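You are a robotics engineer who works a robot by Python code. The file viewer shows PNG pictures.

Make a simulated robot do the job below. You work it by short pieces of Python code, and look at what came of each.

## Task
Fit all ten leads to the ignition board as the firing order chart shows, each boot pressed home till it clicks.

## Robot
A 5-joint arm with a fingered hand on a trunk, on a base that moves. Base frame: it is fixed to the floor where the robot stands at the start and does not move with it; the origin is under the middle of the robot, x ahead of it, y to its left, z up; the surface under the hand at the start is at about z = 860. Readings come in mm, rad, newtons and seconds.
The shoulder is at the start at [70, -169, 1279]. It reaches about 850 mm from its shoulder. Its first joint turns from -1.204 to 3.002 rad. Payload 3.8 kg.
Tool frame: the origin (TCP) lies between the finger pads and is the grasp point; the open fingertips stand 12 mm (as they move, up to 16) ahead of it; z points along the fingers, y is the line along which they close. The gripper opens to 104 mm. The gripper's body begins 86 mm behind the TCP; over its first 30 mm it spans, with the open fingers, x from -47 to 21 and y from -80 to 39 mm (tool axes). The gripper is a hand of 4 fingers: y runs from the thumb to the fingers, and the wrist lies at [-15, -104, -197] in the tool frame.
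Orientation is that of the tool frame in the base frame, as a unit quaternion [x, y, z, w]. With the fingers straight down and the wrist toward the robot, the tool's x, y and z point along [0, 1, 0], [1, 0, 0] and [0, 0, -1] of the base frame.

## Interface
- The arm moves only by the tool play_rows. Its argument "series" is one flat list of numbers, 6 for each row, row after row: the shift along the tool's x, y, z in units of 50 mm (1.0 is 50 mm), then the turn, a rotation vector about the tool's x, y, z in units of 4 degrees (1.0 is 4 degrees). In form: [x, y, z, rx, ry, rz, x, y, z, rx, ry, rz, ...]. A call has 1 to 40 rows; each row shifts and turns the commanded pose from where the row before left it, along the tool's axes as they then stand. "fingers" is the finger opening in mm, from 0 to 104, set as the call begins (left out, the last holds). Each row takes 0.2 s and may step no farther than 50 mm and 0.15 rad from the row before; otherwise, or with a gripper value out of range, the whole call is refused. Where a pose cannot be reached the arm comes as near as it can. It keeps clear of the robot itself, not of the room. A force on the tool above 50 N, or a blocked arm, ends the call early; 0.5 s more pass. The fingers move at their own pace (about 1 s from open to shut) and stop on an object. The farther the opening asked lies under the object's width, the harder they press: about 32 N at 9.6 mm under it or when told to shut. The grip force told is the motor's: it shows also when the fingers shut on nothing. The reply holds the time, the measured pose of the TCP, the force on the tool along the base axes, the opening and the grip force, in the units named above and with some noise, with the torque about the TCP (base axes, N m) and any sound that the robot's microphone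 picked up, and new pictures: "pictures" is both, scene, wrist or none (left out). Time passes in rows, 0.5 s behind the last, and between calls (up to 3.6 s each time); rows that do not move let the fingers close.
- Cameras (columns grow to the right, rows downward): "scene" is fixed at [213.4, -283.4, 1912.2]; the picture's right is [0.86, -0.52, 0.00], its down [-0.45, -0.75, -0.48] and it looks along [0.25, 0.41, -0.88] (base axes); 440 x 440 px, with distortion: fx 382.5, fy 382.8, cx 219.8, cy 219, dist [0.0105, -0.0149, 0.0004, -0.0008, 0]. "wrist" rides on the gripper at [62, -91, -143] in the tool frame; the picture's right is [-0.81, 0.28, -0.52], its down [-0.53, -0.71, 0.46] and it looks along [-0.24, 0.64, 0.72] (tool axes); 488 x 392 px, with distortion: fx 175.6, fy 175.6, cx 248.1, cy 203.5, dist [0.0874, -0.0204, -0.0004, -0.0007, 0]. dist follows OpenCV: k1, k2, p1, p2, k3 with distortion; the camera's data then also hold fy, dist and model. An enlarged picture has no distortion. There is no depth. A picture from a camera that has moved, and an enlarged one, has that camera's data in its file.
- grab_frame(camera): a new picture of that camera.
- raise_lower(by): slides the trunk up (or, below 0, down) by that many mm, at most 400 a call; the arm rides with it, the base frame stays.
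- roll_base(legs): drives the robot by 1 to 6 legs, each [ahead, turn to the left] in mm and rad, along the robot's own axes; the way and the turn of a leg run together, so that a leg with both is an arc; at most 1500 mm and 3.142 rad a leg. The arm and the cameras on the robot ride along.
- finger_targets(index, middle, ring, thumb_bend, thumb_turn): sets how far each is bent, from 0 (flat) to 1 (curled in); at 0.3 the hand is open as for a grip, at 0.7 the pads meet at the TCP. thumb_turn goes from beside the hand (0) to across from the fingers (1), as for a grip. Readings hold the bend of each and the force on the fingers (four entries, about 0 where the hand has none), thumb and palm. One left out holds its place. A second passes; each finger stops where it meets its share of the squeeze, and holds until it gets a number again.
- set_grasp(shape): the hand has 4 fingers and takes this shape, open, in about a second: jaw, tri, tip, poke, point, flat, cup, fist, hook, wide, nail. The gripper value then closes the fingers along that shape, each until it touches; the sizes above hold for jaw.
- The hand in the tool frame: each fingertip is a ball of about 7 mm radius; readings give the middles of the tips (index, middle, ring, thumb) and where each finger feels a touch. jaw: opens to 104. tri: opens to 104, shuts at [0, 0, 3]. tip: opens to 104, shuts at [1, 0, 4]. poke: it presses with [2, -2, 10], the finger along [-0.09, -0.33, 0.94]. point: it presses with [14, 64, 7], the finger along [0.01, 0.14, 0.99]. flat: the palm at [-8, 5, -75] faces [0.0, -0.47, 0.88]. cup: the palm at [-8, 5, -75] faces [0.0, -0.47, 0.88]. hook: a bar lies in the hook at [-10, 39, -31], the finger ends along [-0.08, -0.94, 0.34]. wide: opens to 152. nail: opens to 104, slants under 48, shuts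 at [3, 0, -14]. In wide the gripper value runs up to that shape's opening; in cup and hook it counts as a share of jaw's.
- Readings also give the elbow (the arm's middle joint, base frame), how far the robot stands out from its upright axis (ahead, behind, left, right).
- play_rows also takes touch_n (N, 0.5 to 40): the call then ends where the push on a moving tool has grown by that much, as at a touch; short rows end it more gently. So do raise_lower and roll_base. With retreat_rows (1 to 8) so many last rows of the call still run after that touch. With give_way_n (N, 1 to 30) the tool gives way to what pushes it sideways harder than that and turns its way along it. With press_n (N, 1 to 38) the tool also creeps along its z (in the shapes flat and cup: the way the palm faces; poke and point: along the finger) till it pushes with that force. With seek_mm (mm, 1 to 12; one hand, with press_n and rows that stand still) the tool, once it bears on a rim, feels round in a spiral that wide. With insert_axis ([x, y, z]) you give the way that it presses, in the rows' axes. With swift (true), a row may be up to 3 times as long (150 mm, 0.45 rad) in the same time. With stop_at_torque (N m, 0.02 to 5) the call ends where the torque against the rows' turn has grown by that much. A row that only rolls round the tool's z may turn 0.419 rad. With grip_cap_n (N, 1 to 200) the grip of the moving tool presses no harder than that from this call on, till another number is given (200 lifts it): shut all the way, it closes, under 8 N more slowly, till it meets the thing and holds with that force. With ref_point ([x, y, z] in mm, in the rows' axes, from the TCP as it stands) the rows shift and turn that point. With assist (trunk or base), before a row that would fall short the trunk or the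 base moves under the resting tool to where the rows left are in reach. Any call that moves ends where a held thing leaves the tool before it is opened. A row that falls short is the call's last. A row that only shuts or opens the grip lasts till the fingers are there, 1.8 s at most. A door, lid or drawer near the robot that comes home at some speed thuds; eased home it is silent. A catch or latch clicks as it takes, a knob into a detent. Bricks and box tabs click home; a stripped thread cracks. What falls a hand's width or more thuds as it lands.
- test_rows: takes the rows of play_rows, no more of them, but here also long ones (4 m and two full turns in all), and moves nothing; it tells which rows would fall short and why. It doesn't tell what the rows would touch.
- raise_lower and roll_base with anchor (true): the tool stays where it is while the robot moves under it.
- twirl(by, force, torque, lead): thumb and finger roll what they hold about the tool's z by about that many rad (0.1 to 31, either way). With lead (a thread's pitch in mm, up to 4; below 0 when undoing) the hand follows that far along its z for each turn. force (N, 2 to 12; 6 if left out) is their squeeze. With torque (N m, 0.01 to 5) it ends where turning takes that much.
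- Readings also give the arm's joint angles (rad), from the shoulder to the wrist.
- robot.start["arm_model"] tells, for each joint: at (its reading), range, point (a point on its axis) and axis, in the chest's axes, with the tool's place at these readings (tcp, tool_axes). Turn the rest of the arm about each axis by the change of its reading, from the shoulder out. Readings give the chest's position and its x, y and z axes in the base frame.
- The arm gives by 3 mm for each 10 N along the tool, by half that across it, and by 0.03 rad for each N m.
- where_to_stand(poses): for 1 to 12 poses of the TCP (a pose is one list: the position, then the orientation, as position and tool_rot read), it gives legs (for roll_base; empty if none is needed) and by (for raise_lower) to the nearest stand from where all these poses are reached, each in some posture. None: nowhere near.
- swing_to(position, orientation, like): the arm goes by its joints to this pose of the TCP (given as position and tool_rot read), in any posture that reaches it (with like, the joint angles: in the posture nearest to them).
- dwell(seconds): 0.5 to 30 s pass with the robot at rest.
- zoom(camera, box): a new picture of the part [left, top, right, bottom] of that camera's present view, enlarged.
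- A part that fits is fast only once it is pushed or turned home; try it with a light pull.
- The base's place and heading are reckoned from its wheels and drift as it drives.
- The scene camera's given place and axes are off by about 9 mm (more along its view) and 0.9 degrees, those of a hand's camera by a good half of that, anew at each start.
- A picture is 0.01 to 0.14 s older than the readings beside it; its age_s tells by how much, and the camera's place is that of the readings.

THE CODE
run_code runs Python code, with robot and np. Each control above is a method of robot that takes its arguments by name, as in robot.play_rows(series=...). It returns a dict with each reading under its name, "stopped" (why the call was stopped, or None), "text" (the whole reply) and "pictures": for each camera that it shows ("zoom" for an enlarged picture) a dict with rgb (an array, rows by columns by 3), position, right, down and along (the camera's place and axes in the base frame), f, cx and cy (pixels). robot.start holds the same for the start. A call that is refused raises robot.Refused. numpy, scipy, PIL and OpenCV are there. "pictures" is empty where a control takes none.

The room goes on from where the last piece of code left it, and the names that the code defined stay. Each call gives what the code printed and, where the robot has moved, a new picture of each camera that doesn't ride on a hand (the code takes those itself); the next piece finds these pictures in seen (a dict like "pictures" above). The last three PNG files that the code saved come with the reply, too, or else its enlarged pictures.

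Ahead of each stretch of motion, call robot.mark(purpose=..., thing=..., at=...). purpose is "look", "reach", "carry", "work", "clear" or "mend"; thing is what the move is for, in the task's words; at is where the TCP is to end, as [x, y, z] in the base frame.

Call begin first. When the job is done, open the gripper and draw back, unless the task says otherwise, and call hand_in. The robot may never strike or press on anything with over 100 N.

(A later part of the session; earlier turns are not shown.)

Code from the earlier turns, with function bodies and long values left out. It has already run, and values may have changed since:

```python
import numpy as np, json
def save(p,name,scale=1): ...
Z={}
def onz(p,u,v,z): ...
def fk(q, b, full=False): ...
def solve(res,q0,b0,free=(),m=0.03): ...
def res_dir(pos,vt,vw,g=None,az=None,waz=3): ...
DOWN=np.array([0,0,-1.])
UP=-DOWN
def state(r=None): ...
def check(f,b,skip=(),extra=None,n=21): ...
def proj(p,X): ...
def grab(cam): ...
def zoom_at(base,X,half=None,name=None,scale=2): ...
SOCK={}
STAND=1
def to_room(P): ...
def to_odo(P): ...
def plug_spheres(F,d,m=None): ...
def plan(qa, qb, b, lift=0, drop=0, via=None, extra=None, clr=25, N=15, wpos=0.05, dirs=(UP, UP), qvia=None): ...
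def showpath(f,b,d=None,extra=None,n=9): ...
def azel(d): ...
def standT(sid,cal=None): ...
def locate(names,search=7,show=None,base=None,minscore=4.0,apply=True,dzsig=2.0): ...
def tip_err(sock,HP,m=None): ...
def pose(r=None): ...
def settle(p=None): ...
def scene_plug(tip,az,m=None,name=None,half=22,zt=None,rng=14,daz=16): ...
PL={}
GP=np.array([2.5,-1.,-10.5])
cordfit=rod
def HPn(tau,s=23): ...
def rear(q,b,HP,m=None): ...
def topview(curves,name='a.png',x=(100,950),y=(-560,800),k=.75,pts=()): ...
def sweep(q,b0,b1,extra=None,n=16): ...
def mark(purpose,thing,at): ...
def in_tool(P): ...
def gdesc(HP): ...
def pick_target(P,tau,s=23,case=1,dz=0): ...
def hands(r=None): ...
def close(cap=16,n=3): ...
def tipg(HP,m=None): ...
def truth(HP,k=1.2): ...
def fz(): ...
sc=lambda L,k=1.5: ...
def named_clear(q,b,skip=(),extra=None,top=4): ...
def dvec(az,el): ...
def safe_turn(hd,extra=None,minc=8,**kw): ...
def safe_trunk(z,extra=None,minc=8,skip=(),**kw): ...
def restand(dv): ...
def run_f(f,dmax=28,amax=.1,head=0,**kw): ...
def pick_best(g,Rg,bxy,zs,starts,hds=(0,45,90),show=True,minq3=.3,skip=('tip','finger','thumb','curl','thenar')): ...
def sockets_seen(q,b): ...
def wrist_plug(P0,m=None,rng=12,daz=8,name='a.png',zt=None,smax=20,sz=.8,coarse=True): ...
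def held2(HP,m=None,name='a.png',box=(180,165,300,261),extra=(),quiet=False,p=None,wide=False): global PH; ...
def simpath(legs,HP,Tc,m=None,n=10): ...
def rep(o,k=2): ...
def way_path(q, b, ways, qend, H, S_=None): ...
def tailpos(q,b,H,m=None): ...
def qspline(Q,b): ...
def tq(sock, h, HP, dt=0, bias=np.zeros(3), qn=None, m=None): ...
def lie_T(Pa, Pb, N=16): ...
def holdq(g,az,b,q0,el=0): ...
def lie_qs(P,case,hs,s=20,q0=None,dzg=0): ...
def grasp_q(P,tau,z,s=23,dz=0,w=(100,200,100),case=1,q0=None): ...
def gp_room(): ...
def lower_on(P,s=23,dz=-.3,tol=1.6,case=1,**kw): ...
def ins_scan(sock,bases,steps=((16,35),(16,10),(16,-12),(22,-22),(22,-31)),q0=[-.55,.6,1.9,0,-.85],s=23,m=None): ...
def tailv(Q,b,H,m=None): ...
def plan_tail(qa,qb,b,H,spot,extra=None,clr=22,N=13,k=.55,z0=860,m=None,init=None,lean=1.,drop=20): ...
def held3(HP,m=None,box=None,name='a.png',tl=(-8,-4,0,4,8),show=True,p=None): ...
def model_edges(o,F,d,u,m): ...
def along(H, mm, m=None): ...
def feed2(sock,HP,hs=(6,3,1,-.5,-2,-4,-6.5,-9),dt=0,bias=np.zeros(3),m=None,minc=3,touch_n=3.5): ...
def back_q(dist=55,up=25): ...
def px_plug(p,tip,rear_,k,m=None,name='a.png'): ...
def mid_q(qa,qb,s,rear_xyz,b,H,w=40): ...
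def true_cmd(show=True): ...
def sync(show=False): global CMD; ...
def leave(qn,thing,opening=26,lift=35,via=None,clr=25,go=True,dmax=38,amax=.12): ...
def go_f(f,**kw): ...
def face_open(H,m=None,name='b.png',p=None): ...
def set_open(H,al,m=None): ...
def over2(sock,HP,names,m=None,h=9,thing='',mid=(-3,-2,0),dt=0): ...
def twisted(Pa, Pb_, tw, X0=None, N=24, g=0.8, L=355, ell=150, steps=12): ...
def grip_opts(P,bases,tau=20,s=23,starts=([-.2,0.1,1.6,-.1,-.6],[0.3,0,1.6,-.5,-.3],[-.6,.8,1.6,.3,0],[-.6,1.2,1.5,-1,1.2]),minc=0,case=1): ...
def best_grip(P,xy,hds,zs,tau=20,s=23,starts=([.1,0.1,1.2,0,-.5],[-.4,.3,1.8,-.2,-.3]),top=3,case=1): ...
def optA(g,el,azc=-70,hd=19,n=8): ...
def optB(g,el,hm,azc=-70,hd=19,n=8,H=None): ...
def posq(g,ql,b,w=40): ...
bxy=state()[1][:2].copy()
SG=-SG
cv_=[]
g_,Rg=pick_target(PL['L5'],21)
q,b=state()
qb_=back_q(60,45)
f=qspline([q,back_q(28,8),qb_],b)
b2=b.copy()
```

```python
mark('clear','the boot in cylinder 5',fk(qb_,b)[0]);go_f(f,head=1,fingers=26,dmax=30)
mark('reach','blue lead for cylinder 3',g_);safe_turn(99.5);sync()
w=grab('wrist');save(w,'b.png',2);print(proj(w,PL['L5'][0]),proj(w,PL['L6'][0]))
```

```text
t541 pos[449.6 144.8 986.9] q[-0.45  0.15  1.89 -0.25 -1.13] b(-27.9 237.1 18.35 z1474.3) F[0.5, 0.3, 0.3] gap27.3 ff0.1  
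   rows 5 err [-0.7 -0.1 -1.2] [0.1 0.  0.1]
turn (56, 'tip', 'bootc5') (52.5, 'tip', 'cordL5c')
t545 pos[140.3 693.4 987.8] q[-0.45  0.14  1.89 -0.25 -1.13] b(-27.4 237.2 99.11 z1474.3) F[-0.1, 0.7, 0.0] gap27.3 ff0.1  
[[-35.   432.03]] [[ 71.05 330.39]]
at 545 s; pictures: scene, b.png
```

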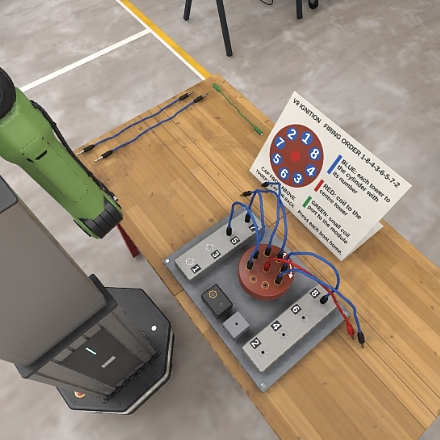

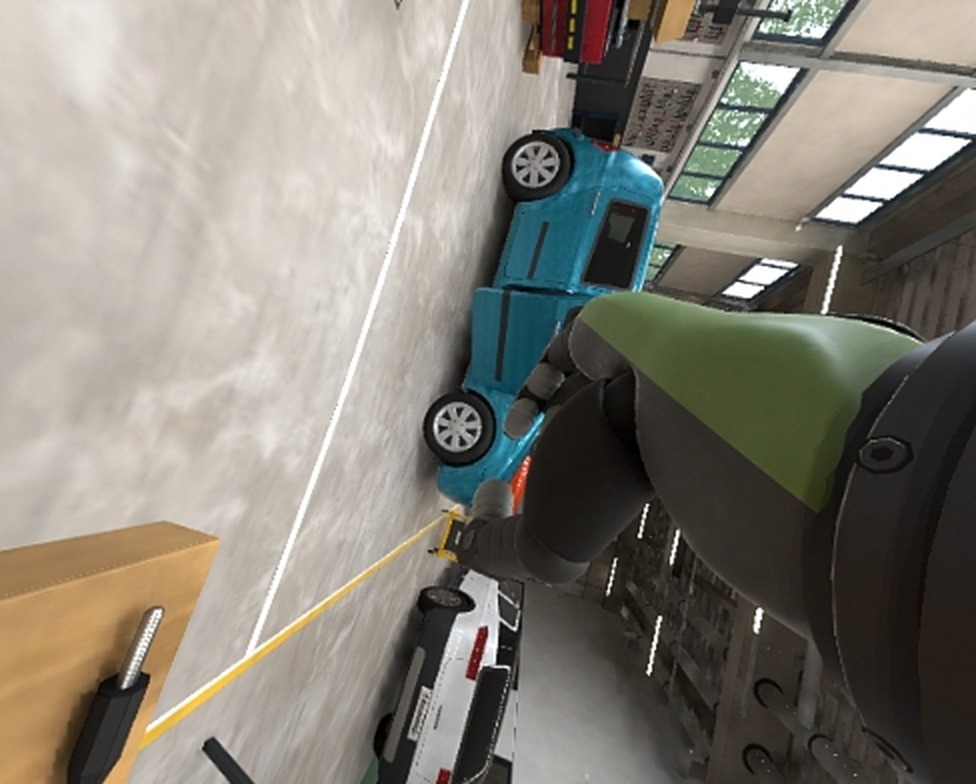

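```python
W6=wrist_plug(PL['L6'],rng=14,daz=8);dv=PL['L6'][0]-W6[0];restand(dv)
for z in(1305,1312,1320): qg=grasp_q(PL['L5'],21,z,q0=[-.92,1.45,1.75,.1,1.69])
qg=grasp_q(PL['L5'],21,1312,q0=[-.92,1.45,1.75,.1,1.69]);q,b=state()
f=plan(q,qg,b,clr=40);showpath(f,b,None,None,7);print(check(f,b,(),None,31))
```

```text
face [241.24 682.4  869.98] az -173.9 el 1.0 score 1.00 fit 59/74 0.13 moved [ 5.32 -5.65  1.69] u [0.   0.15 0.99]
1305 [-0.94  1.48  1.72  0.15  1.7 ] tau 21 dy 0.03 roll -1.2 [(-2, 'tip', 'table'), (244, 'elbow', 'cordL5c')]
1312 [-0.93  1.44  1.72  0.13  1.68] tau 21 dy 0.01 roll -0.4 [(2, 'tip', 'table'), (237, 'elbow', 'cordL5c')]
1320 [-0.92  1.4   1.73  0.11  1.64] tau 21 dy -0.01 roll 0.8 [(5, 'tip', 'table'), (226, 'elbow', 'cordL5c')]
1312 [-0.93  1.44  1.72  0.13  1.68] tau 21 dy 0.01 roll -0.4 [(2, 'tip', 'table'), (237, 'elbow', 'cordL5c')]
0.00 [133. 681. 991.]  [-0.45  0.14  1.89 -0.25 -1.13] (135.3, 'tip', 'table')
0.17 [172. 672. 997.]  [-0.51  0.36  1.9  -0.16 -0.61] (123.7, 'tip', 'table')
0.33 [ 205.  662. 1005.]  [-0.57  0.57  1.89 -0.09 -0.12] (124.5, 'tip', 'table')
0.50 [ 235.  652. 1012.]  [-0.64  0.79  1.87 -0.03  0.34] (130.6, 'tip', 'table')
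0.67 [ 266.  640. 1019.]  [-0.72  1.01  1.84  0.03  0.79] (140.6, 'tip', 'table')
0.83 [ 298.  631. 1027.]  [-0.82  1.23  1.79  0.08  1.24] (154.0, 'tip', 'table')
1.00 [ 327.  626. 1032.]  [-0.93  1.44  1.72  0.13  1.68] (164.1, 'tip', 'table')
(((122.9, 'tip', 'table'), np.float64(0.23)), np.float64(0.22))
at 545 s; pictures: a.png
```

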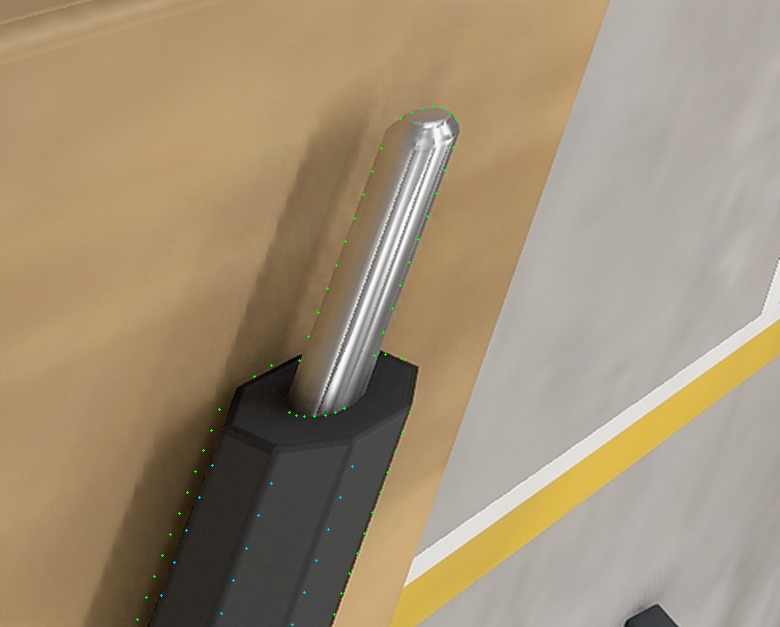

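```python
g_,_=pick_target(PL['L5'],21);mark('reach','blue lead for cylinder 3',g_)
go_f(f,dmax=40,amax=.14)
safe_trunk(1313+30,skip=('tip',));settle()
P=wrist_plug(PL['L5'],rng=6,daz=4);print(gdesc(in_tool(P)))
qg=grasp_q(P,21,1313);print(qg-state()[0])
```

```text
t548 pos[ 326.6  626.1 1019.3] q[-0.93  1.44  1.72  0.13  1.68] b(-26.5 235.7 99.07 z1476.0) F[-0.5, -0.4, 0.1] gap27.3 ff0.0  
   rows 14 err [ 2.  -0.5  1.3] [-0.2  0.   0.4]
trunk (42, 'curl', 'table')
t550 pos[325.7 625.8 885.8] q[-0.93  1.44  1.72  0.13  1.67] b(-27.2 235.9 99.07 z1342.7) F[-0.3, -0.5, -0.1] gap27.3 ff0.1  
face [281.46 632.49 867.47] az -171.2 el 0.0 score 0.92 fit 69/75 0.09 moved [ 1.42  2.22 -0.6 ] u [-0.    0.03  1.  ]
s 21.3 axis-GP [-10.5   0.6  27.6] mid 0.1 tau 20.8 dy 0.014
1313 [-0.92  1.43  1.72  0.13  1.68] tau 21 dy 0.00 roll -0.1 [(2, 'tip', 'table'), (232, 'elbow', 'cordL5c')]
[ 0.01 -0.01 -0.01  0.    0.  ]
at 550 s; pictures: scene, a.png
```

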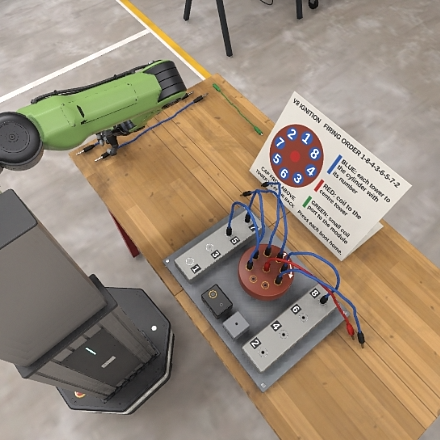

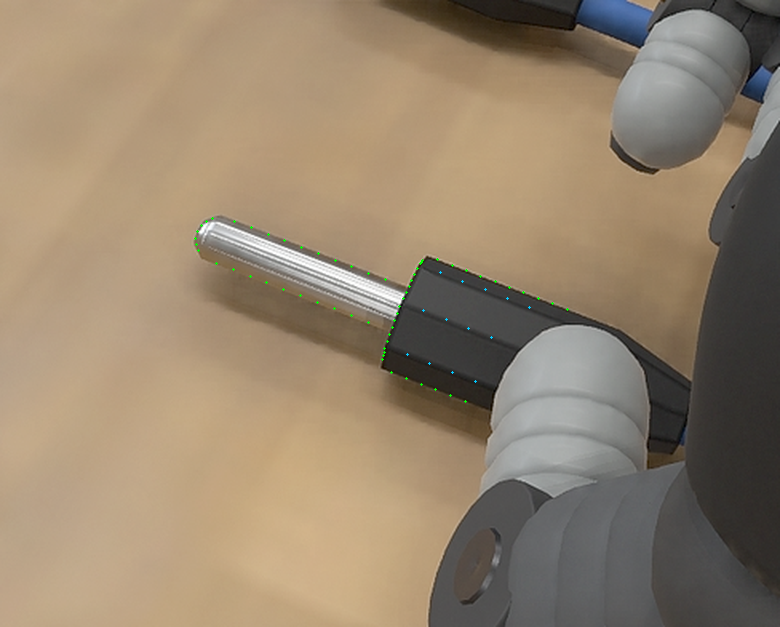

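```python
sync();lower_on(P,s=23.8,dz=-.7,touch_n=6);hands()
P2=wrist_plug(P,coarse=False);print(gdesc(in_tool(P2)),fz())
```

```text
to go [  2.38   0.78 -29.52]
t551 pos[328.9 627.  884.9] q[-0.93  1.44  1.72  0.13  1.67] b(-26.9 236.2 99.07 z1342.7) F[-0.3, 0.4, -0.5] gap27.3 ff0.0  
   rows 1 err [ 1.1 -0.2 -0.4] [-0.1 -0.1  0.2]
to go [ -1.79   1.81 -29.91]
trunk (30, 'palm', 'table')
t554 pos[329.  627.4 853.9] q[-0.93  1.44  1.72  0.13  1.68] b(-27.7 236.1 99.07 z1311.4) F[-1.3, -0.3, -0.7] gap27.3 ff0.2  
dead reckoning s 25.0 axis-GP [ 0.4  0.3 -1.1] mid 0.1 tau 20.8 dy 0.013
  tips [1.6, 20.9, -13.7] [3.1, -20.6, -15.3] ff [0.0, 0.1, 0.0, 0.0, 0.0, 0.0] touch None M [0.03, 0.03, 0.01]
face [282.5  631.65 868.19] az -171.3 el -0.1 score 0.00 fit 83/84 0.08 moved [ 1.04 -0.84  0.72] u [-0.01  0.04  1.  ]
s 24.1 axis-GP [ 0.7 -0.7 -1.8] mid 0.1 tau 20.9 dy 0.014 [-1.3 -0.3 -0.7]
at 553 s; pictures: scene, a.png
```

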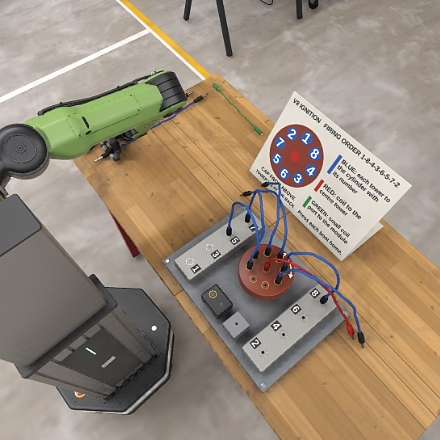

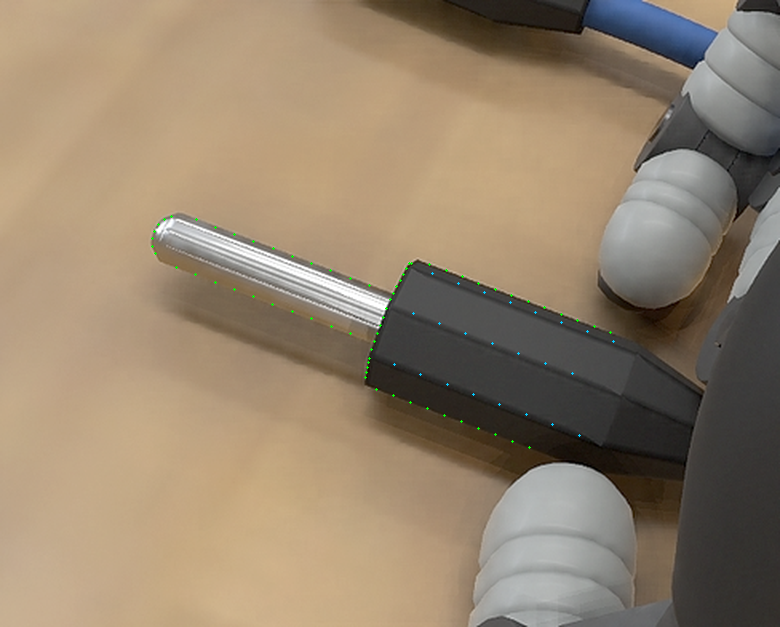

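```python
sync();close(16,5);HP=held2(in_tool(P2));print(fz())
Pf=(P2[0]-P2[1]*438,-P2[1],UP.copy());Tc=lie_T(P2,Pf);q,b=state();b1=b.copy();b1[3]=1474;Hs=HPn(15,24);sock=SOCK['c3']
def optC(g,el,hm,azc=-70,hd=23,n=8,H=None,sk='c3'):
    H=H or Hs
    b2=b1.copy();b2[2]=np.radians(hd);bm=b1.copy();bm[2]=np.radians(hm)
    qin=solve(res_dir(to_odo(SOCK[sk])+[0,0,35],H[1],DOWN,g=tipg(H)),[-.55,.32,1.7,.07,-1.],b2)[0]
    qA=solve(res_dir(to_odo(np.array(g,float)),H[1],dvec(azc,el),g=GP),qin,b2,m=.1)[0]
    f1=qspline([q,qA],b1);f2=qspline([qA,qin],b2)
    o=simpath([('b',q,b,b1),('b',q,b1,bm),('q',f1,bm),('b',qA,bm,b2),('q',f2,b2)],H,Tc,n=n)
    X=o[-1][0];TP=np.array([X[-1] for X,T in o]);print(g,el,hm,qA,'tail',X[-1].round(),'az %.0f'%azel(X[-1]-SOCK[sk])[0],'edge %.0f'%(TP[:,0]-(277-.13*TP[:,1])).min(),'after arm',TP[3*n].round(),'after turn',TP[4*n].round());return o,qA,qin
for az in(80,90,100,110):
    xy=SOCK['c3'][:2]+280*dvec(az,0)[:2];print(az,xy.round())
    for da,el in((0,-55),(28,-50)):
        d_=dvec(az+da,el);Ph=(np.array([*xy,863.])-d_*27,d_,np.cross(d_,UP)/np.linalg.norm(np.cross(d_,UP)))
        o=best_grip(Ph,bxy,(23,28,33,38,44),(1380,1430,1474),tau=17,top=1,starts=([-.45,-.1,1.7,0,-.83],[.1,0.1,1.2,0,-.5]))
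```

```text
t556 pos[329.  627.3 854.3] q[-0.93  1.44  1.72  0.13  1.68] b(-27.9 235.6 99.06 z1311.6) F[0.4, -1.1, 1.6] gap10.1 ff15.8  ['mean force: [-0.05, -0.04, 0.78]']
  tips [3.5, 10.7, -14.2] [2.5, -13.2, -15.1] ff [14.3, 0.0, 0.0, 0.0, 15.1, 0.0] touch [[3.1, 6.8, -12.9], [3.2, -9.0, -13.9]] M [0.02, -0.02, -0.01]
s 23.9 axis-GP [ 0.9 -0.2 -2.3] mid -1.2 tau 21.4 dy -0.005 roll -7 tilt 89.4 fit 80/81 tip 7 0.08 fc 1.0 tip [53.56 -1.45  6.9 ]
[-0.05 -0.04  0.78]
80 [464. 401.]
     hd 38 z 1474 [ 0.07  0.05  0.52  1.21 -0.93] z [ 8. -8.] sv23 (-23, 'cam', 'table')
     hd 28 z 1380 [-0.19 -0.1   1.61 -0.01 -0.78] z [ -0. -36.] sv74 (17, 'tip', 'table')
90 [415. 405.]
     hd 44 z 1430 [-0.27  0.11  1.12  0.94 -0.86] z [17. -9.] sv54 (-21, 'cam', 'table')
     hd 28 z 1474 [-0.18 -0.14  1.33  0.12 -0.81] z [ -2. -43.] sv69 (22, 'tip', 'table')
100 [367. 401.]
     hd 33 z 1474 [-0.29 -0.13  1.19  0.64 -0.93] z [  2. -26.] sv58 (11, 'cam', 'table')
     hd 33 z 1430 [-0.37 -0.14  1.71 -0.15 -0.81] z [ -0. -47.] sv76 (25, 'tip', 'table')
110 [320. 388.]
     hd 38 z 1430 [-0.53 -0.13  1.59  0.41 -0.9 ] z [  5. -31.] sv69 (20, 'tip', 'table')
     hd 38 z 1380 [-0.54 -0.13  2.04 -0.39 -0.81] z [  1. -51.] sv75 (28, 'tip', 'table')
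at 556 s; pictures: scene, a.png
```

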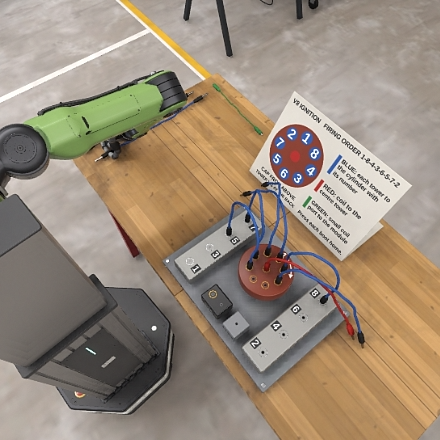

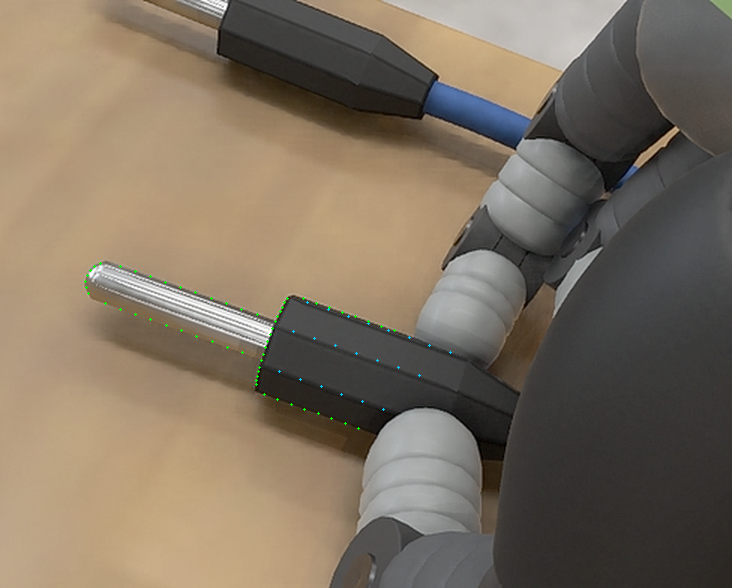

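```python
R_={}
for hd in(28,):
  for hm in(62,):
    for g,el,azc in(([360,190,1100],-78,-65),([345,200,1110],-78,-65),([345,200,1130],-75,-65),([360,200,1160],-72,-65),([380,210,1160],-70,-55),([330,190,1090],-75,-65)):
        R_[(hm,*g)]=optC(g,el,hm,azc,hd)
```

```text
[360, 190, 1100] -78 62 [-0.9   0.91  2.22  0.08 -1.03] tail [301. 411. 861.] az 112 edge 76 after arm [408. 592. 862.] after turn [299. 420. 862.]
[345, 200, 1110] -78 62 [-0.91  0.78  2.3  -0.03 -1.12] tail [269. 400. 861.] az 118 edge 38 after arm [335. 597. 862.] after turn [266. 407. 862.]
[345, 200, 1130] -75 62 [-0.97  1.63  2.11  0.5  -0.79] tail [263. 346. 859.] az 125 edge -43 after arm [210. 571. 862.] after turn [246. 364. 863.]
[360, 200, 1160] -72 62 [-0.96  1.98  1.98  0.81 -0.7 ] tail [299. 309. 858.] az 122 edge -45 after arm [165. 517. 880.] after turn [283. 353. 880.]
[380, 210, 1160] -70 62 [-0.9   1.89  2.03  0.65 -0.71] tail [302. 312. 858.] az 121 edge -48 after arm [163. 509. 877.] after turn [278. 347. 877.]
[330, 190, 1090] -75 62 [-0.93  0.52  2.28 -0.04 -1.34] tail [308. 418. 861.] az 110 edge 81 after arm [414. 567. 862.] after turn [300. 447. 862.]
at 556 s; pictures: none, as the robot has not moved
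```

```python
o2,qA,qin=optC([350,198,1112],-78,62,-65,28);EX=plug_spheres(HP[0],HP[1]);bm=b1.copy();bm[2]=np.radians(62)
f1=qspline([q,qA],bm);print(check(f1,bm,(),EX),sweep(q,b1,bm,EX))
mark('carry','blue lead to cylinder 3',to_odo(SOCK['c3'])+[0,0,70])
sync();safe_trunk(1474,EX);hands();safe_turn(62,EX);hands();sync()
q,b=state();f1=qspline([q,qA],b);go_f(f1,dmax=30,amax=.1);hands()
H1=held2(HP,wide=True);w=grab('wrist');save(w,'b.png',2)
```

```text
[350, 198, 1112] -78 62 [-0.93  1.07  2.24  0.14 -0.96] tail [273. 391. 861.] az 118 edge 35 after arm [320. 601. 862.] after turn [268. 401. 862.]
(((83.0, 'wrist', 'cordL5c'), np.float64(0.1)), np.float64(0.22)) ((84.8, 'wrist', 'cordL5c'), np.float64(1.0))
trunk (17, 'plug', 'table')
t558 pos[ 328.5  626.9 1016.8] q[-0.93  1.44  1.71  0.14  1.67] b(-26.3 237.7 99.07 z1474.2) F[0.1, 0.4, 0.2] gap9.4 ff16.6  
  tips [3.5, 10.7, -14.2] [2.8, -14.2, -15.3] ff [13.9, 0.0, 0.0, 0.0, 13.7, 0.0] touch [[2.6, 7.1, -12.6], [2.5, -9.4, -13.6]] M [0.02, 0.03, -0.01]
turn (162, 'plug', 'table') (85.3, 'wrist', 'cordL5c')
t561 pos[ 492.5  329.9 1017.6] q[-0.93  1.44  1.72  0.14  1.68] b(-27.7 236.3 61.57 z1473.3) F[0.3, -0.2, -0.5] gap9.0 ff16.4  
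  tips [3.5, 10.7, -14.2] [1.8, -13.8, -15.8] ff [14.9, 0.0, 0.0, 0.0, 14.6, 0.0] touch [[3.8, 6.7, -12.0], [3.1, -8.7, -13.7]] M [-0.01, 0.0, 0.05]
t566 pos[ 327.4  420.7 1110.4] q[-0.93  1.07  2.24  0.13 -0.97] b(-27.6 236.7 61.58 z1473.1) F[-0.6, 0.1, -1.2] gap8.7 ff15.9  
   rows 25 err [-0.6 -0.4 -0.2] [ 0.1 -0.2 -0.1]
  tips [2.9, 10.0, -13.6] [2.6, -13.8, -14.8] ff [15.1, 0.1, 0.0, 0.0, 15.3, 0.0] touch [[2.2, 5.8, -11.9], [3.3, -8.9, -14.2]] M [0.0, -0.04, 0.0]
s 24.5 axis-GP [ 0.5 -0.7 -2.1] mid -1.9 tau 14.9 dy -0.034 roll -7 tilt 13.9 fit 74/80 tip 7 0.09 fc 0.8 tip [55.69 -3.52  1.37]
at 567 s; pictures: scene, a.png, b.png
```

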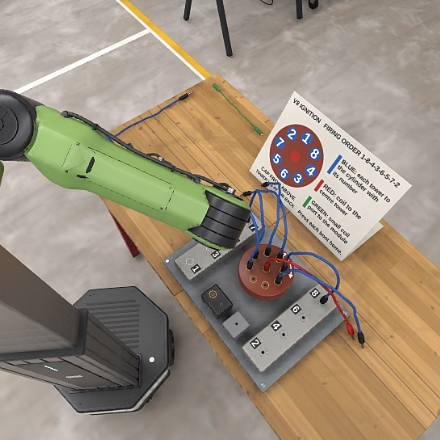

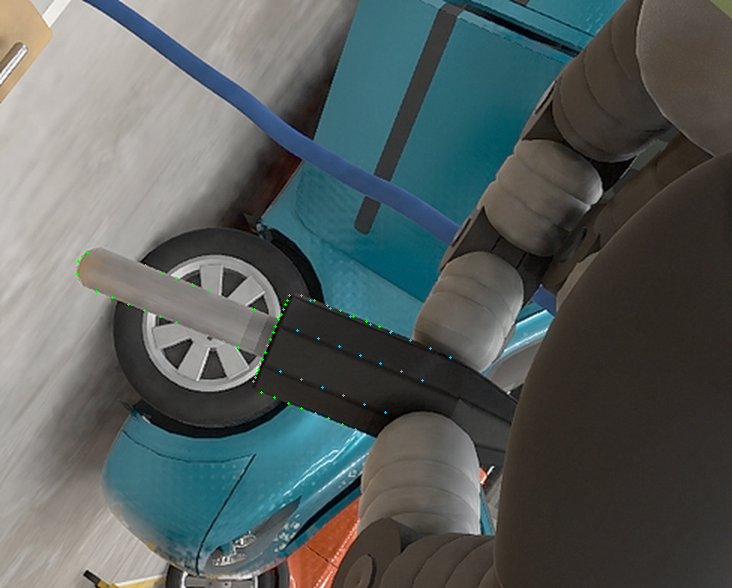

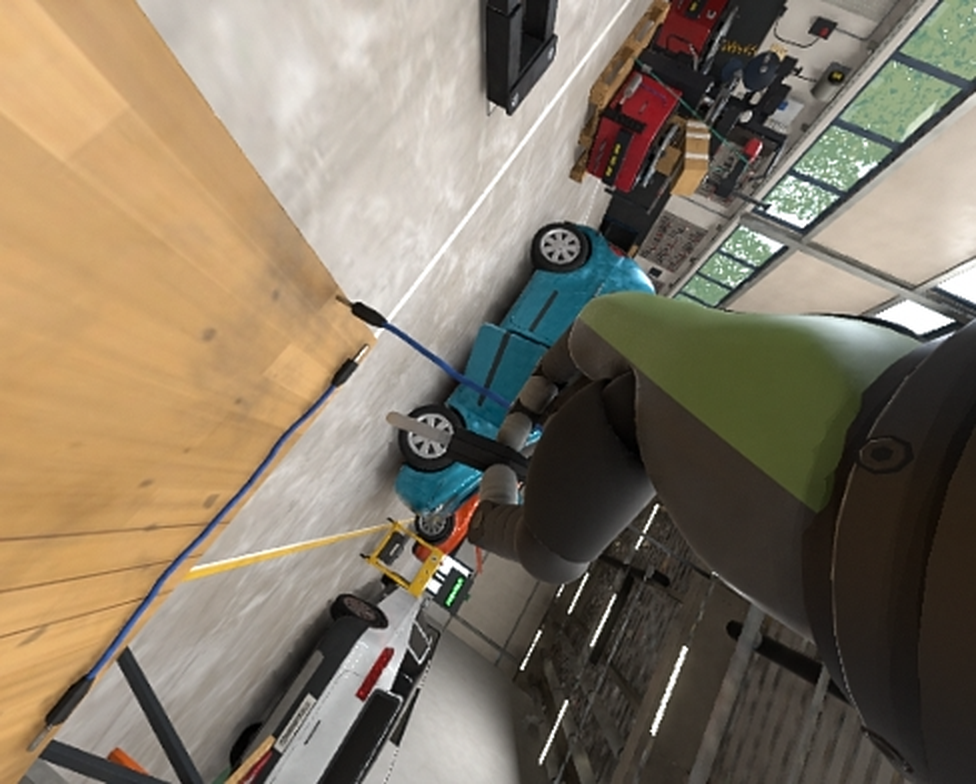

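```python
Xt=onz(w,*sc((338,297),2),862);print(Xt,277-.13*Xt[1]);pw=zoom_at(w,Xt+[0,0,15],30,'a.png',1.8)
t,R=pose();print(to_room(rear(*state(),H1)[0]),np.round(azel(rear(*state(),H1)[1])),tailpos(*state(),H1))
```

```text
[207.34 596.54 862.  ] 199.4494873605875
[ 301.98  420.66 1125.87] [150.  76.] [155.39 501.24 835.58]
at 567 s; pictures: a.png
```

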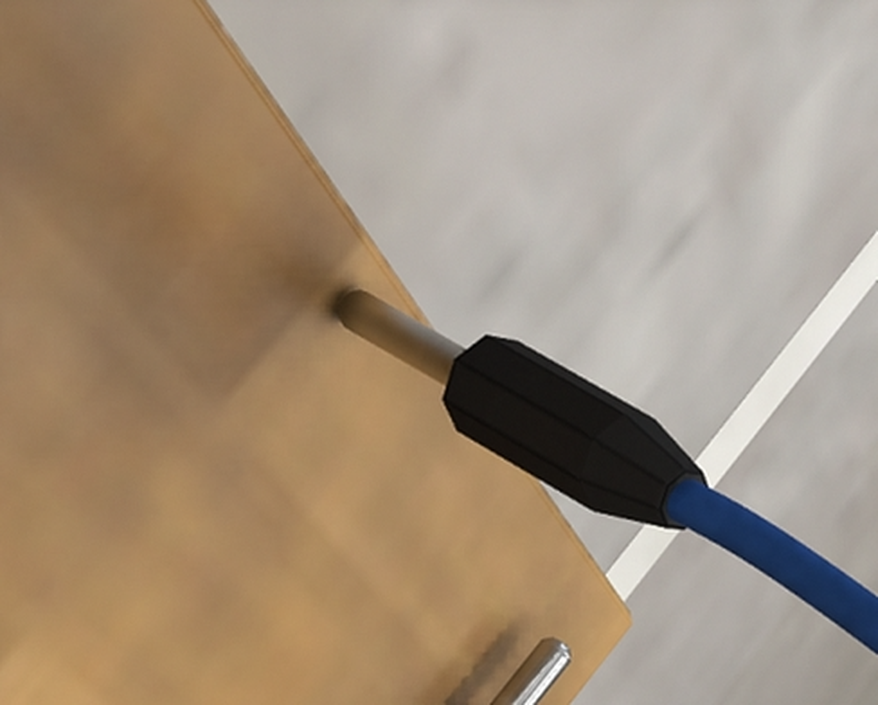

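```python
sync();q,b=state();b2=b.copy();b2[2]=np.radians(28)
qB=solve(res_dir(to_odo(np.array([392,185,1104.])),H1[1],dvec(-84,-79),g=GP),q,b2,m=.1)[0];print(qB,tailpos(qB,b,H1),tailpos(qB,b2,H1),[named_clear(qB,b+(b2-b)*s,(),EX,1) for s in(0,.5,.75,1)])
qin=solve(res_dir(to_odo(sock)+[0,0,35],H1[1],DOWN,g=tipg(H1)),qin,b2)[0]
P0_,d0_=rear(q,b,H1);X,T=cordfit(to_room(P0_),standT(STAND)[0]@d0_,150,300,N=16,tip=Xt)
o=simpath([('q',qspline([q,qB],b),b),('b',qB,b,b2),('q',qspline([qB,qin],b2),b2)],H1,T,n=6);rep(o,2)
```

```text
[-0.85  1.15  2.11  0.23 -0.77] [236.09 559.96 833.56] [368.   352.83 833.56] [[(142, 'cam', 'cordL5c')], [(102, 'cam', 'cordL5c')], [(108, 'thumb', 'cordL5c')], [(82, 'tip', 'cordL5c')]]
   rear [ 302.  421. 1126.] tail [155. 501. 836.] [151. -84.] top 1155
   rear [ 316.  425. 1123.] tail [178. 520. 834.] [146. -84.] top 1153
   rear [ 331.  429. 1121.] tail [202. 537. 834.] [142. -84.] top 1152
   rear [ 347.  433. 1120.] tail [207. 541. 837.] [159. -82.] top 1152
   rear [ 377.  354. 1120.] tail [213. 500. 853.] [148. -71.] top 1153
   rear [ 392.  271. 1120.] tail [257. 451. 862.] [137. -70.] top 1155
   rear [ 390.  186. 1120.] tail [310. 397. 862.] [118. -70.] top 1155
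   rear [ 411.  160. 1094.] tail [313. 393. 862.] [117. -64.] top 1134
   rear [ 419.  138. 1063.] tail [313. 392. 861.] [115. -58.] top 1110
   rear [ 415.  125. 1027.] tail [313. 392. 860.] [111. -56.] top 1085
   rear [ 415.  125. 1027.] tail [313. 392. 860.] [111. -56.] top 1085
at 567 s; pictures: scene
```

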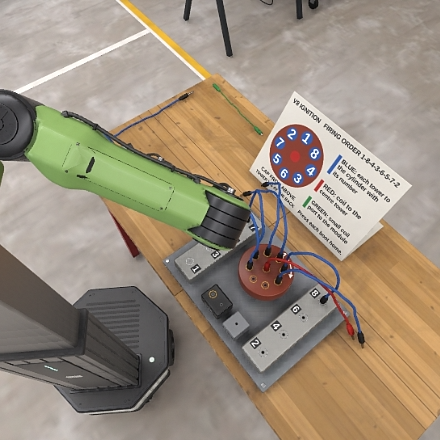

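```python
run_f(qspline([q,qB],b),dmax=20,amax=.07);sync();safe_turn(28,EX);hands();sync()
p=grab('scene');zoom_at(p,np.array([370,290,900.]),70,'b.png',2)
w=grab('wrist');save(w,'a.png',2);print(sockets_seen(*state()))
```

```text
t568 pos[ 372.7  430.9 1104.5] q[-0.85  1.16  2.11  0.24 -0.76] b(-26.9 237.4 61.58 z1474.0) F[-0.7, 0.2, -0.8] gap8.7 ff15.5  
   rows 4 err [ 1.5 -1.4  0.3] [-0.3  0.  -0.1]
turn (126, 'plug', 'bootc5') (81.5, 'tip', 'cordL5c')
t570 pos[ 412.9  179.4 1105.1] q[-0.85  1.15  2.11  0.23 -0.76] b(-27.4 237.0 27.95 z1474.1) F[0.0, 0.5, -0.1] gap8.7 ff16.4  
  tips [4.0, 11.2, -14.2] [1.8, -13.7, -15.1] ff [15.5, 0.0, 0.0, 0.0, 15.5, 0.0] touch [[2.4, 6.2, -11.9], [2.0, -9.5, -13.8]] M [0.0, 0.0, -0.01]
['c1', 'c3']
at 570 s; pictures: scene, b.png, a.png
```

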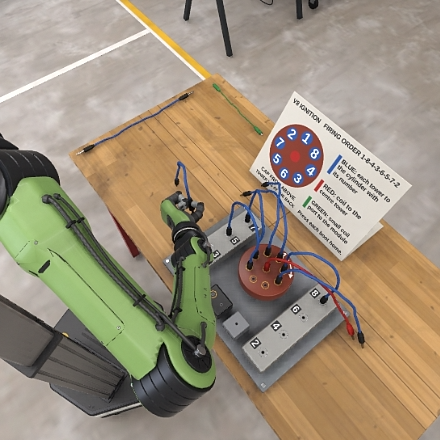

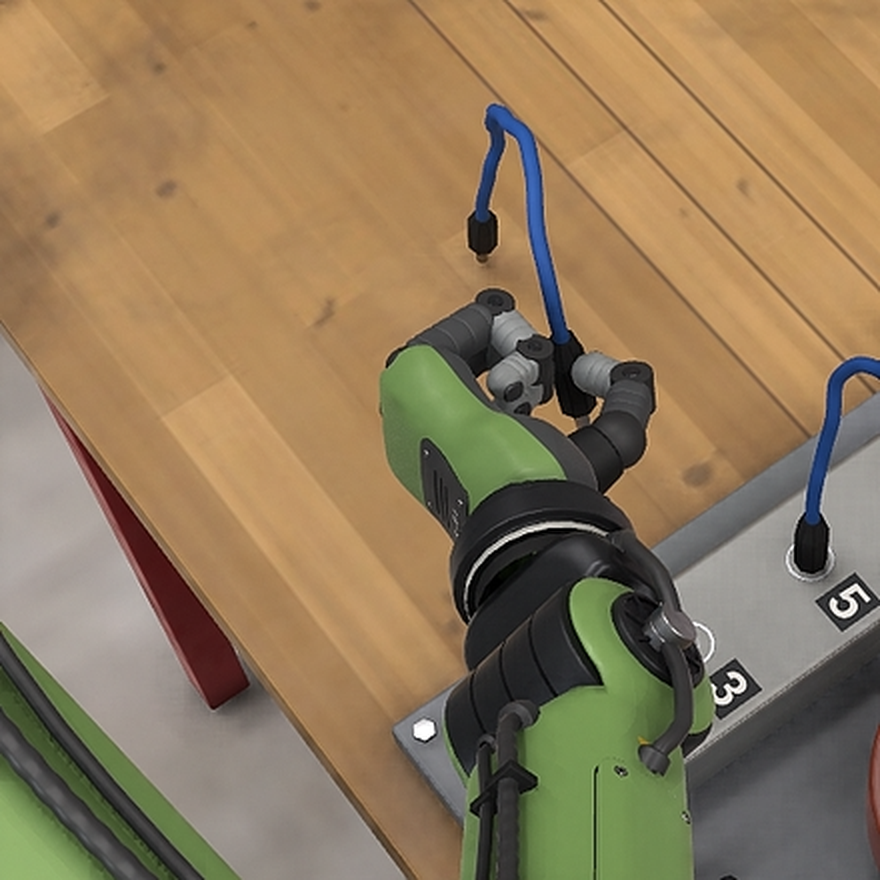

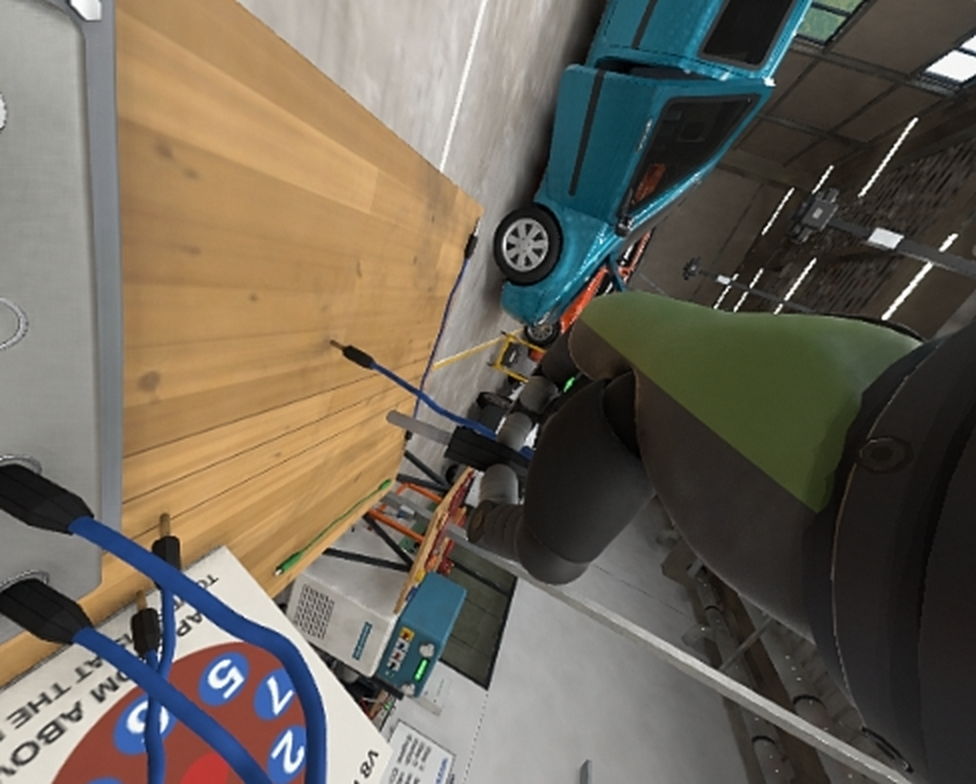

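```python
print(onz(Z['b.png'],*sc((482,260),2),862),onz(w,*sc((332,342),2),862))
H1=held2(H1,wide=True);HP=H1;EX=plug_spheres(HP[0],HP[1]);sync();q,b=state();print(np.round(azel(rear(q,b,HP)[1])))
qh=tq(sock,42,truth(HP),dt=2,qn=qin);print(qh,np.round(azel(fk(qh,b)[1][:,2])),named_clear(qh,b,(),EX,3))
f=way_path(q,b,[([384,160,1099],-48,-77),([400,135,1065],-50,-82)],qh,HP);showpath(f,b,HP[1],EX,9)
```

```text
[444.46 397.01 862.  ] [442.29 402.47 862.  ]
s 24.7 axis-GP [ 0.1  0.3 -0.5] mid -1.2 tau 13.1 dy -0.042 roll -3 tilt 12.2 fit 75/80 tip 7 0.07 fc 1.0 tip [55.81 -3.02  1.4 ]
[88. 78.]
[-0.71  0.69  1.72  0.48 -0.87] [ 13. -15.] [(41, 'plug', 'bankL'), (54, 'cam', 'coil'), (61, 'plug', 'bootc5')]
[[-0.85  1.15  2.11  0.23 -0.76]
 [-0.9   1.2   1.96  0.54 -0.93]
 [-0.83  0.94  1.84  0.54 -0.93]
 [-0.71  0.69  1.72  0.48 -0.87]]
0.00 [ 401.  170. 1106.] [-0.01 -0.21 -0.98] [-0.85  1.15  2.11  0.23 -0.76] (82.5, 'tip', 'cordL5c')
0.12 [ 395.  160. 1104.] [ 0.08 -0.2  -0.98] [-0.88  1.2   2.04  0.39 -0.85] (82.3, 'tip', 'cordL5c')
0.25 [ 392.  149. 1101.] [ 0.14 -0.18 -0.97] [-0.9   1.21  1.98  0.51 -0.92] (81.5, 'tip', 'cordL5c')
0.38 [ 395.  137. 1094.] [ 0.16 -0.15 -0.98] [-0.89  1.16  1.92  0.57 -0.95] (78.3, 'tip', 'cordL5c')
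0.50 [ 401.  127. 1082.] [ 0.13 -0.13 -0.98] [-0.87  1.06  1.88  0.57 -0.95] (75.8, 'tip', 'cordL5c')
0.62 [ 407.  120. 1066.] [ 0.09 -0.11 -0.99] [-0.83  0.94  1.84  0.54 -0.93] (76.4, 'tip', 'cordL5c')
0.75 [ 413.  115. 1049.] [ 0.05 -0.08 -1.  ] [-0.79  0.84  1.8   0.52 -0.91] (71.5, 'plug', 'cordL5c')
0.88 [ 418.  112. 1034.] [ 0.01 -0.04 -1.  ] [-0.75  0.76  1.76  0.5  -0.89] (56.5, 'plug', 'bankL')
1.00 [ 422.  111. 1018.] [-0.03 -0.01 -1.  ] [-0.71  0.69  1.72  0.48 -0.87] (40.6, 'plug', 'bankL')
at 570 s; pictures: scene, a.png
```

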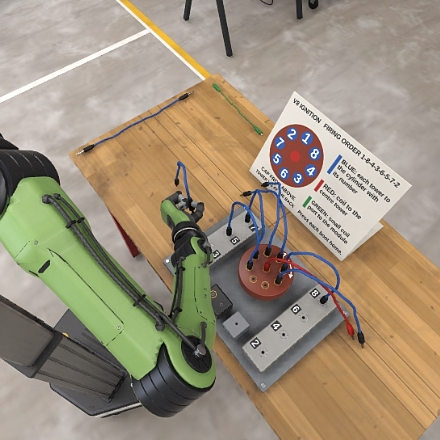

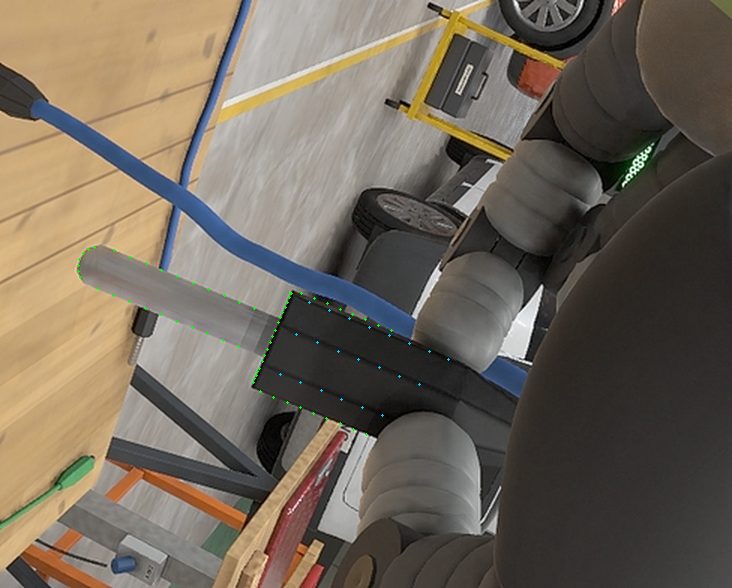

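```python
f=way_path(q,b,[([382,162,1107],-46,-76),([398,135,1072],-48,-81)],qh,HP);print(check(f,b,(),EX))
mark('carry','blue lead to cylinder 3',fk(qh,b)[0]);run_f(f,dmax=20,amax=.06);hands();sync()
w=grab('wrist');print(sockets_seen(*state()));locate(['c1','c3'],search=12);locate(['c1','c3'],search=4)
H2=held2(HP,wide=True);H3=held3(H2,tl=(-4,0,4));face_open(H3);print(tip_err(sock,truth(H3)))
p=grab('scene');zoom_at(p,np.array([420,270,950.]),50,'c.png',2);
```

```text
[[-0.85  1.15  2.11  0.23 -0.76]
 [-0.92  1.3   1.95  0.59 -0.92]
 [-0.85  1.    1.84  0.58 -0.93]
 [-0.71  0.69  1.72  0.48 -0.87]]
(((40.6, 'plug', 'bankL'), np.float64(1.0)), np.float64(0.23))
t574 pos[ 436.7  114.1 1017.2] q[-0.71  0.69  1.72  0.48 -0.87] b(-26.9 237.2 27.95 z1474.1) F[-0.2, -0.7, -1.2] gap8.7 ff15.5  
   rows 19 err [ 0.1 -1.6 -0.2] [0.  0.1 0. ]
  tips [4.7, 10.3, -14.5] [1.8, -13.7, -15.1] ff [15.4, 0.0, 0.0, 0.0, 15.4, 0.0] touch [[1.8, 5.3, -10.7], [3.2, -9.1, -14.8]] M [-0.03, 0.03, -0.02]
['c1', 'c3']
locate: shift [ 4.98 -3.83 -0.8 ] turn 0.09 {'c1': 0.02, 'c3': 0.02}
locate: shift [ 0.02  0.02 -0.03] turn 0.05 {'c1': 0.01, 'c3': 0.01}
s 24.6 axis-GP [ 0.4 -0.5 -1.6] mid -1.7 tau 14.2 dy -0.038 roll -6 tilt 0.9 fit 68/83 tip 7 0.06 fc 1.0 tip [55.77 -3.56  1.33]
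-4 s 24.6 axis-GP [ 0.4 -0.5 -1.6] mid -1.7 tau 14.2 dy -0.037 tip [55.76 -3.56  1.3 ] kinds [(17, 20), (17, 26), (0, 10), (7, 7), (18, 18)] rms 0.067 sc 35.0
0 s 24.6 axis-GP [ 0.4 -0.5 -1.6] mid -1.7 tau 14.2 dy -0.037 tip [55.76 -3.56  1.3 ] kinds [(17, 20), (17, 26), (0, 10), (7, 7), (18, 18)] rms 0.067 sc 35.0
4 s 24.6 axis-GP [ 0.4 -0.5 -1.6] mid -1.7 tau 14.2 dy -0.037 tip [55.76 -3.56  1.3 ] kinds [(17, 20), (17, 26), (0, 10), (7, 7), (18, 18)] rms 0.067 sc 35.0
held s 24.6 axis-GP [ 0.4 -0.5 -1.6] mid -1.7 tau 14.2 dy -0.037 tip [55.76 -3.56  1.3 ] n 3
face opens -0.4 (model -1.0) shift 0.06 rms 0.095 n 45
[ 4.19 -3.42 40.91]
at 574 s; pictures: scene, a.png, b.png, c.png
```

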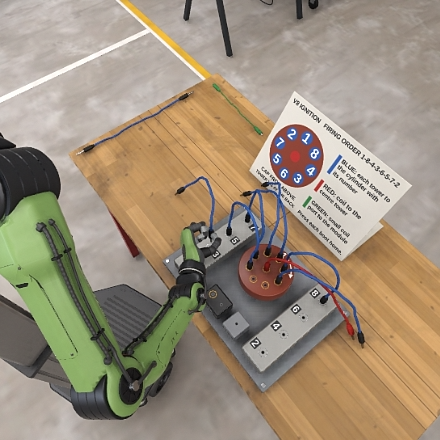

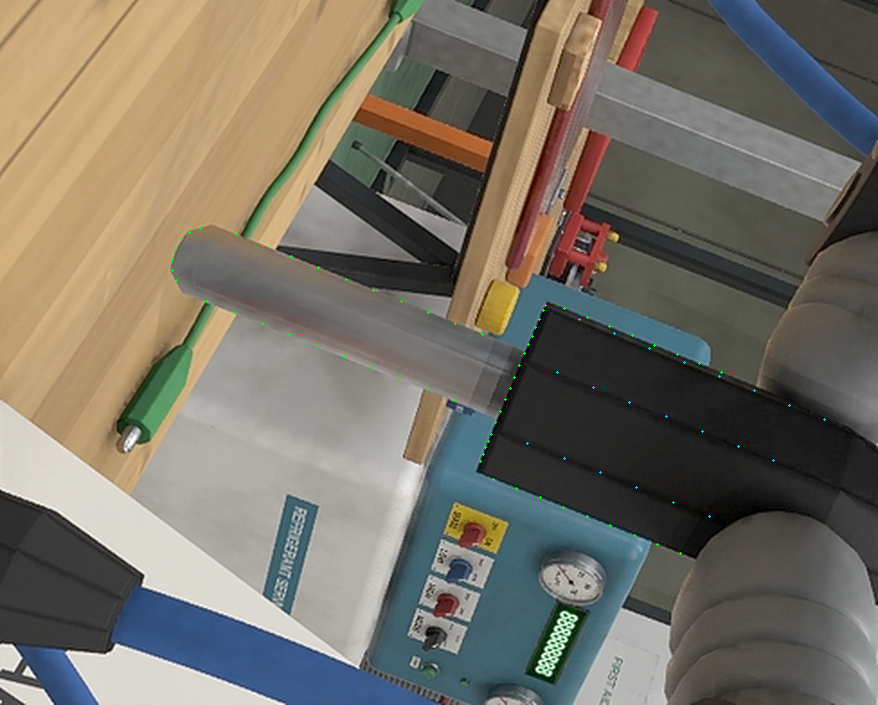

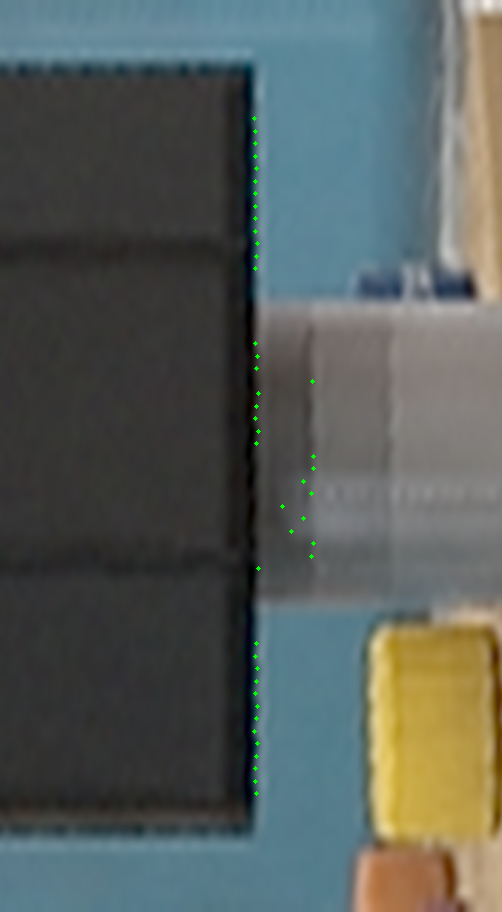

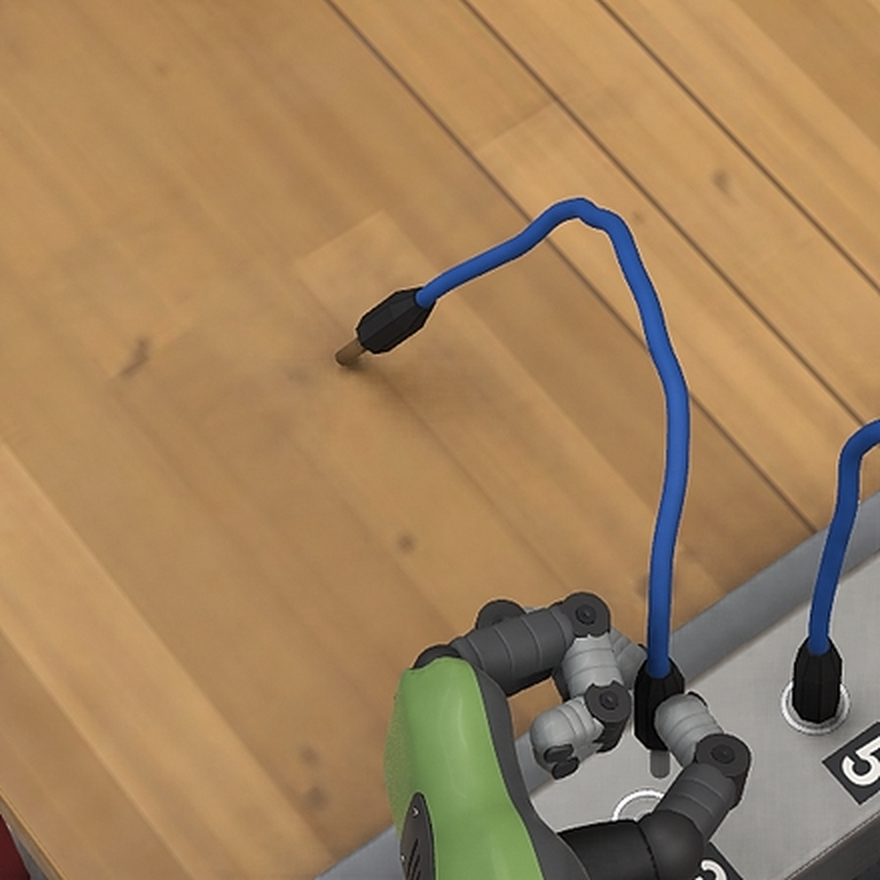

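```python
HP=H3;H4=over2(sock,HP,['c3','c1'],thing='blue lead to cylinder 3',dt=1)
```

```text
[[(40, 'cam', 'coil'), (53, 'thenar', 'bankL')], [(34, 'cam', 'coil'), (39, 'thenar', 'bankL')]]
t576 pos[432.7 116.5 985.3] q[-0.66  0.54  1.66  0.44 -0.95] b(-27.1 237.3 27.95 z1474.1) F[-0.3, 0.0, -0.9] gap8.7 ff16.4  
   rows 5 err [-0.5 -1.3 -0.6] [-0.1 -0.  -0. ]
  tips [4.7, 10.3, -14.5] [1.8, -13.7, -15.1] ff [15.3, 0.0, 0.0, 0.0, 15.3, 0.1] touch [[2.2, 6.2, -10.7], [3.1, -8.8, -13.9]] M [-0.02, 0.04, 0.0]
held s 24.6 axis-GP [ 0.4 -0.6 -1.7] mid -1.7 tau 14.3 dy -0.035 tip [55.77 -3.53  1.28] n 2
face opens 1.4 (model -1.1) shift 0.19 rms 0.112 n 45
locate: shift [1.69 2.94 0.04] turn 0.00 {'c3': 0.0}
tip-socket [1.82 1.04 8.36] with the former fit [1.85 1.02 8.36]
at 576 s; pictures: scene, a.png, b.png
```

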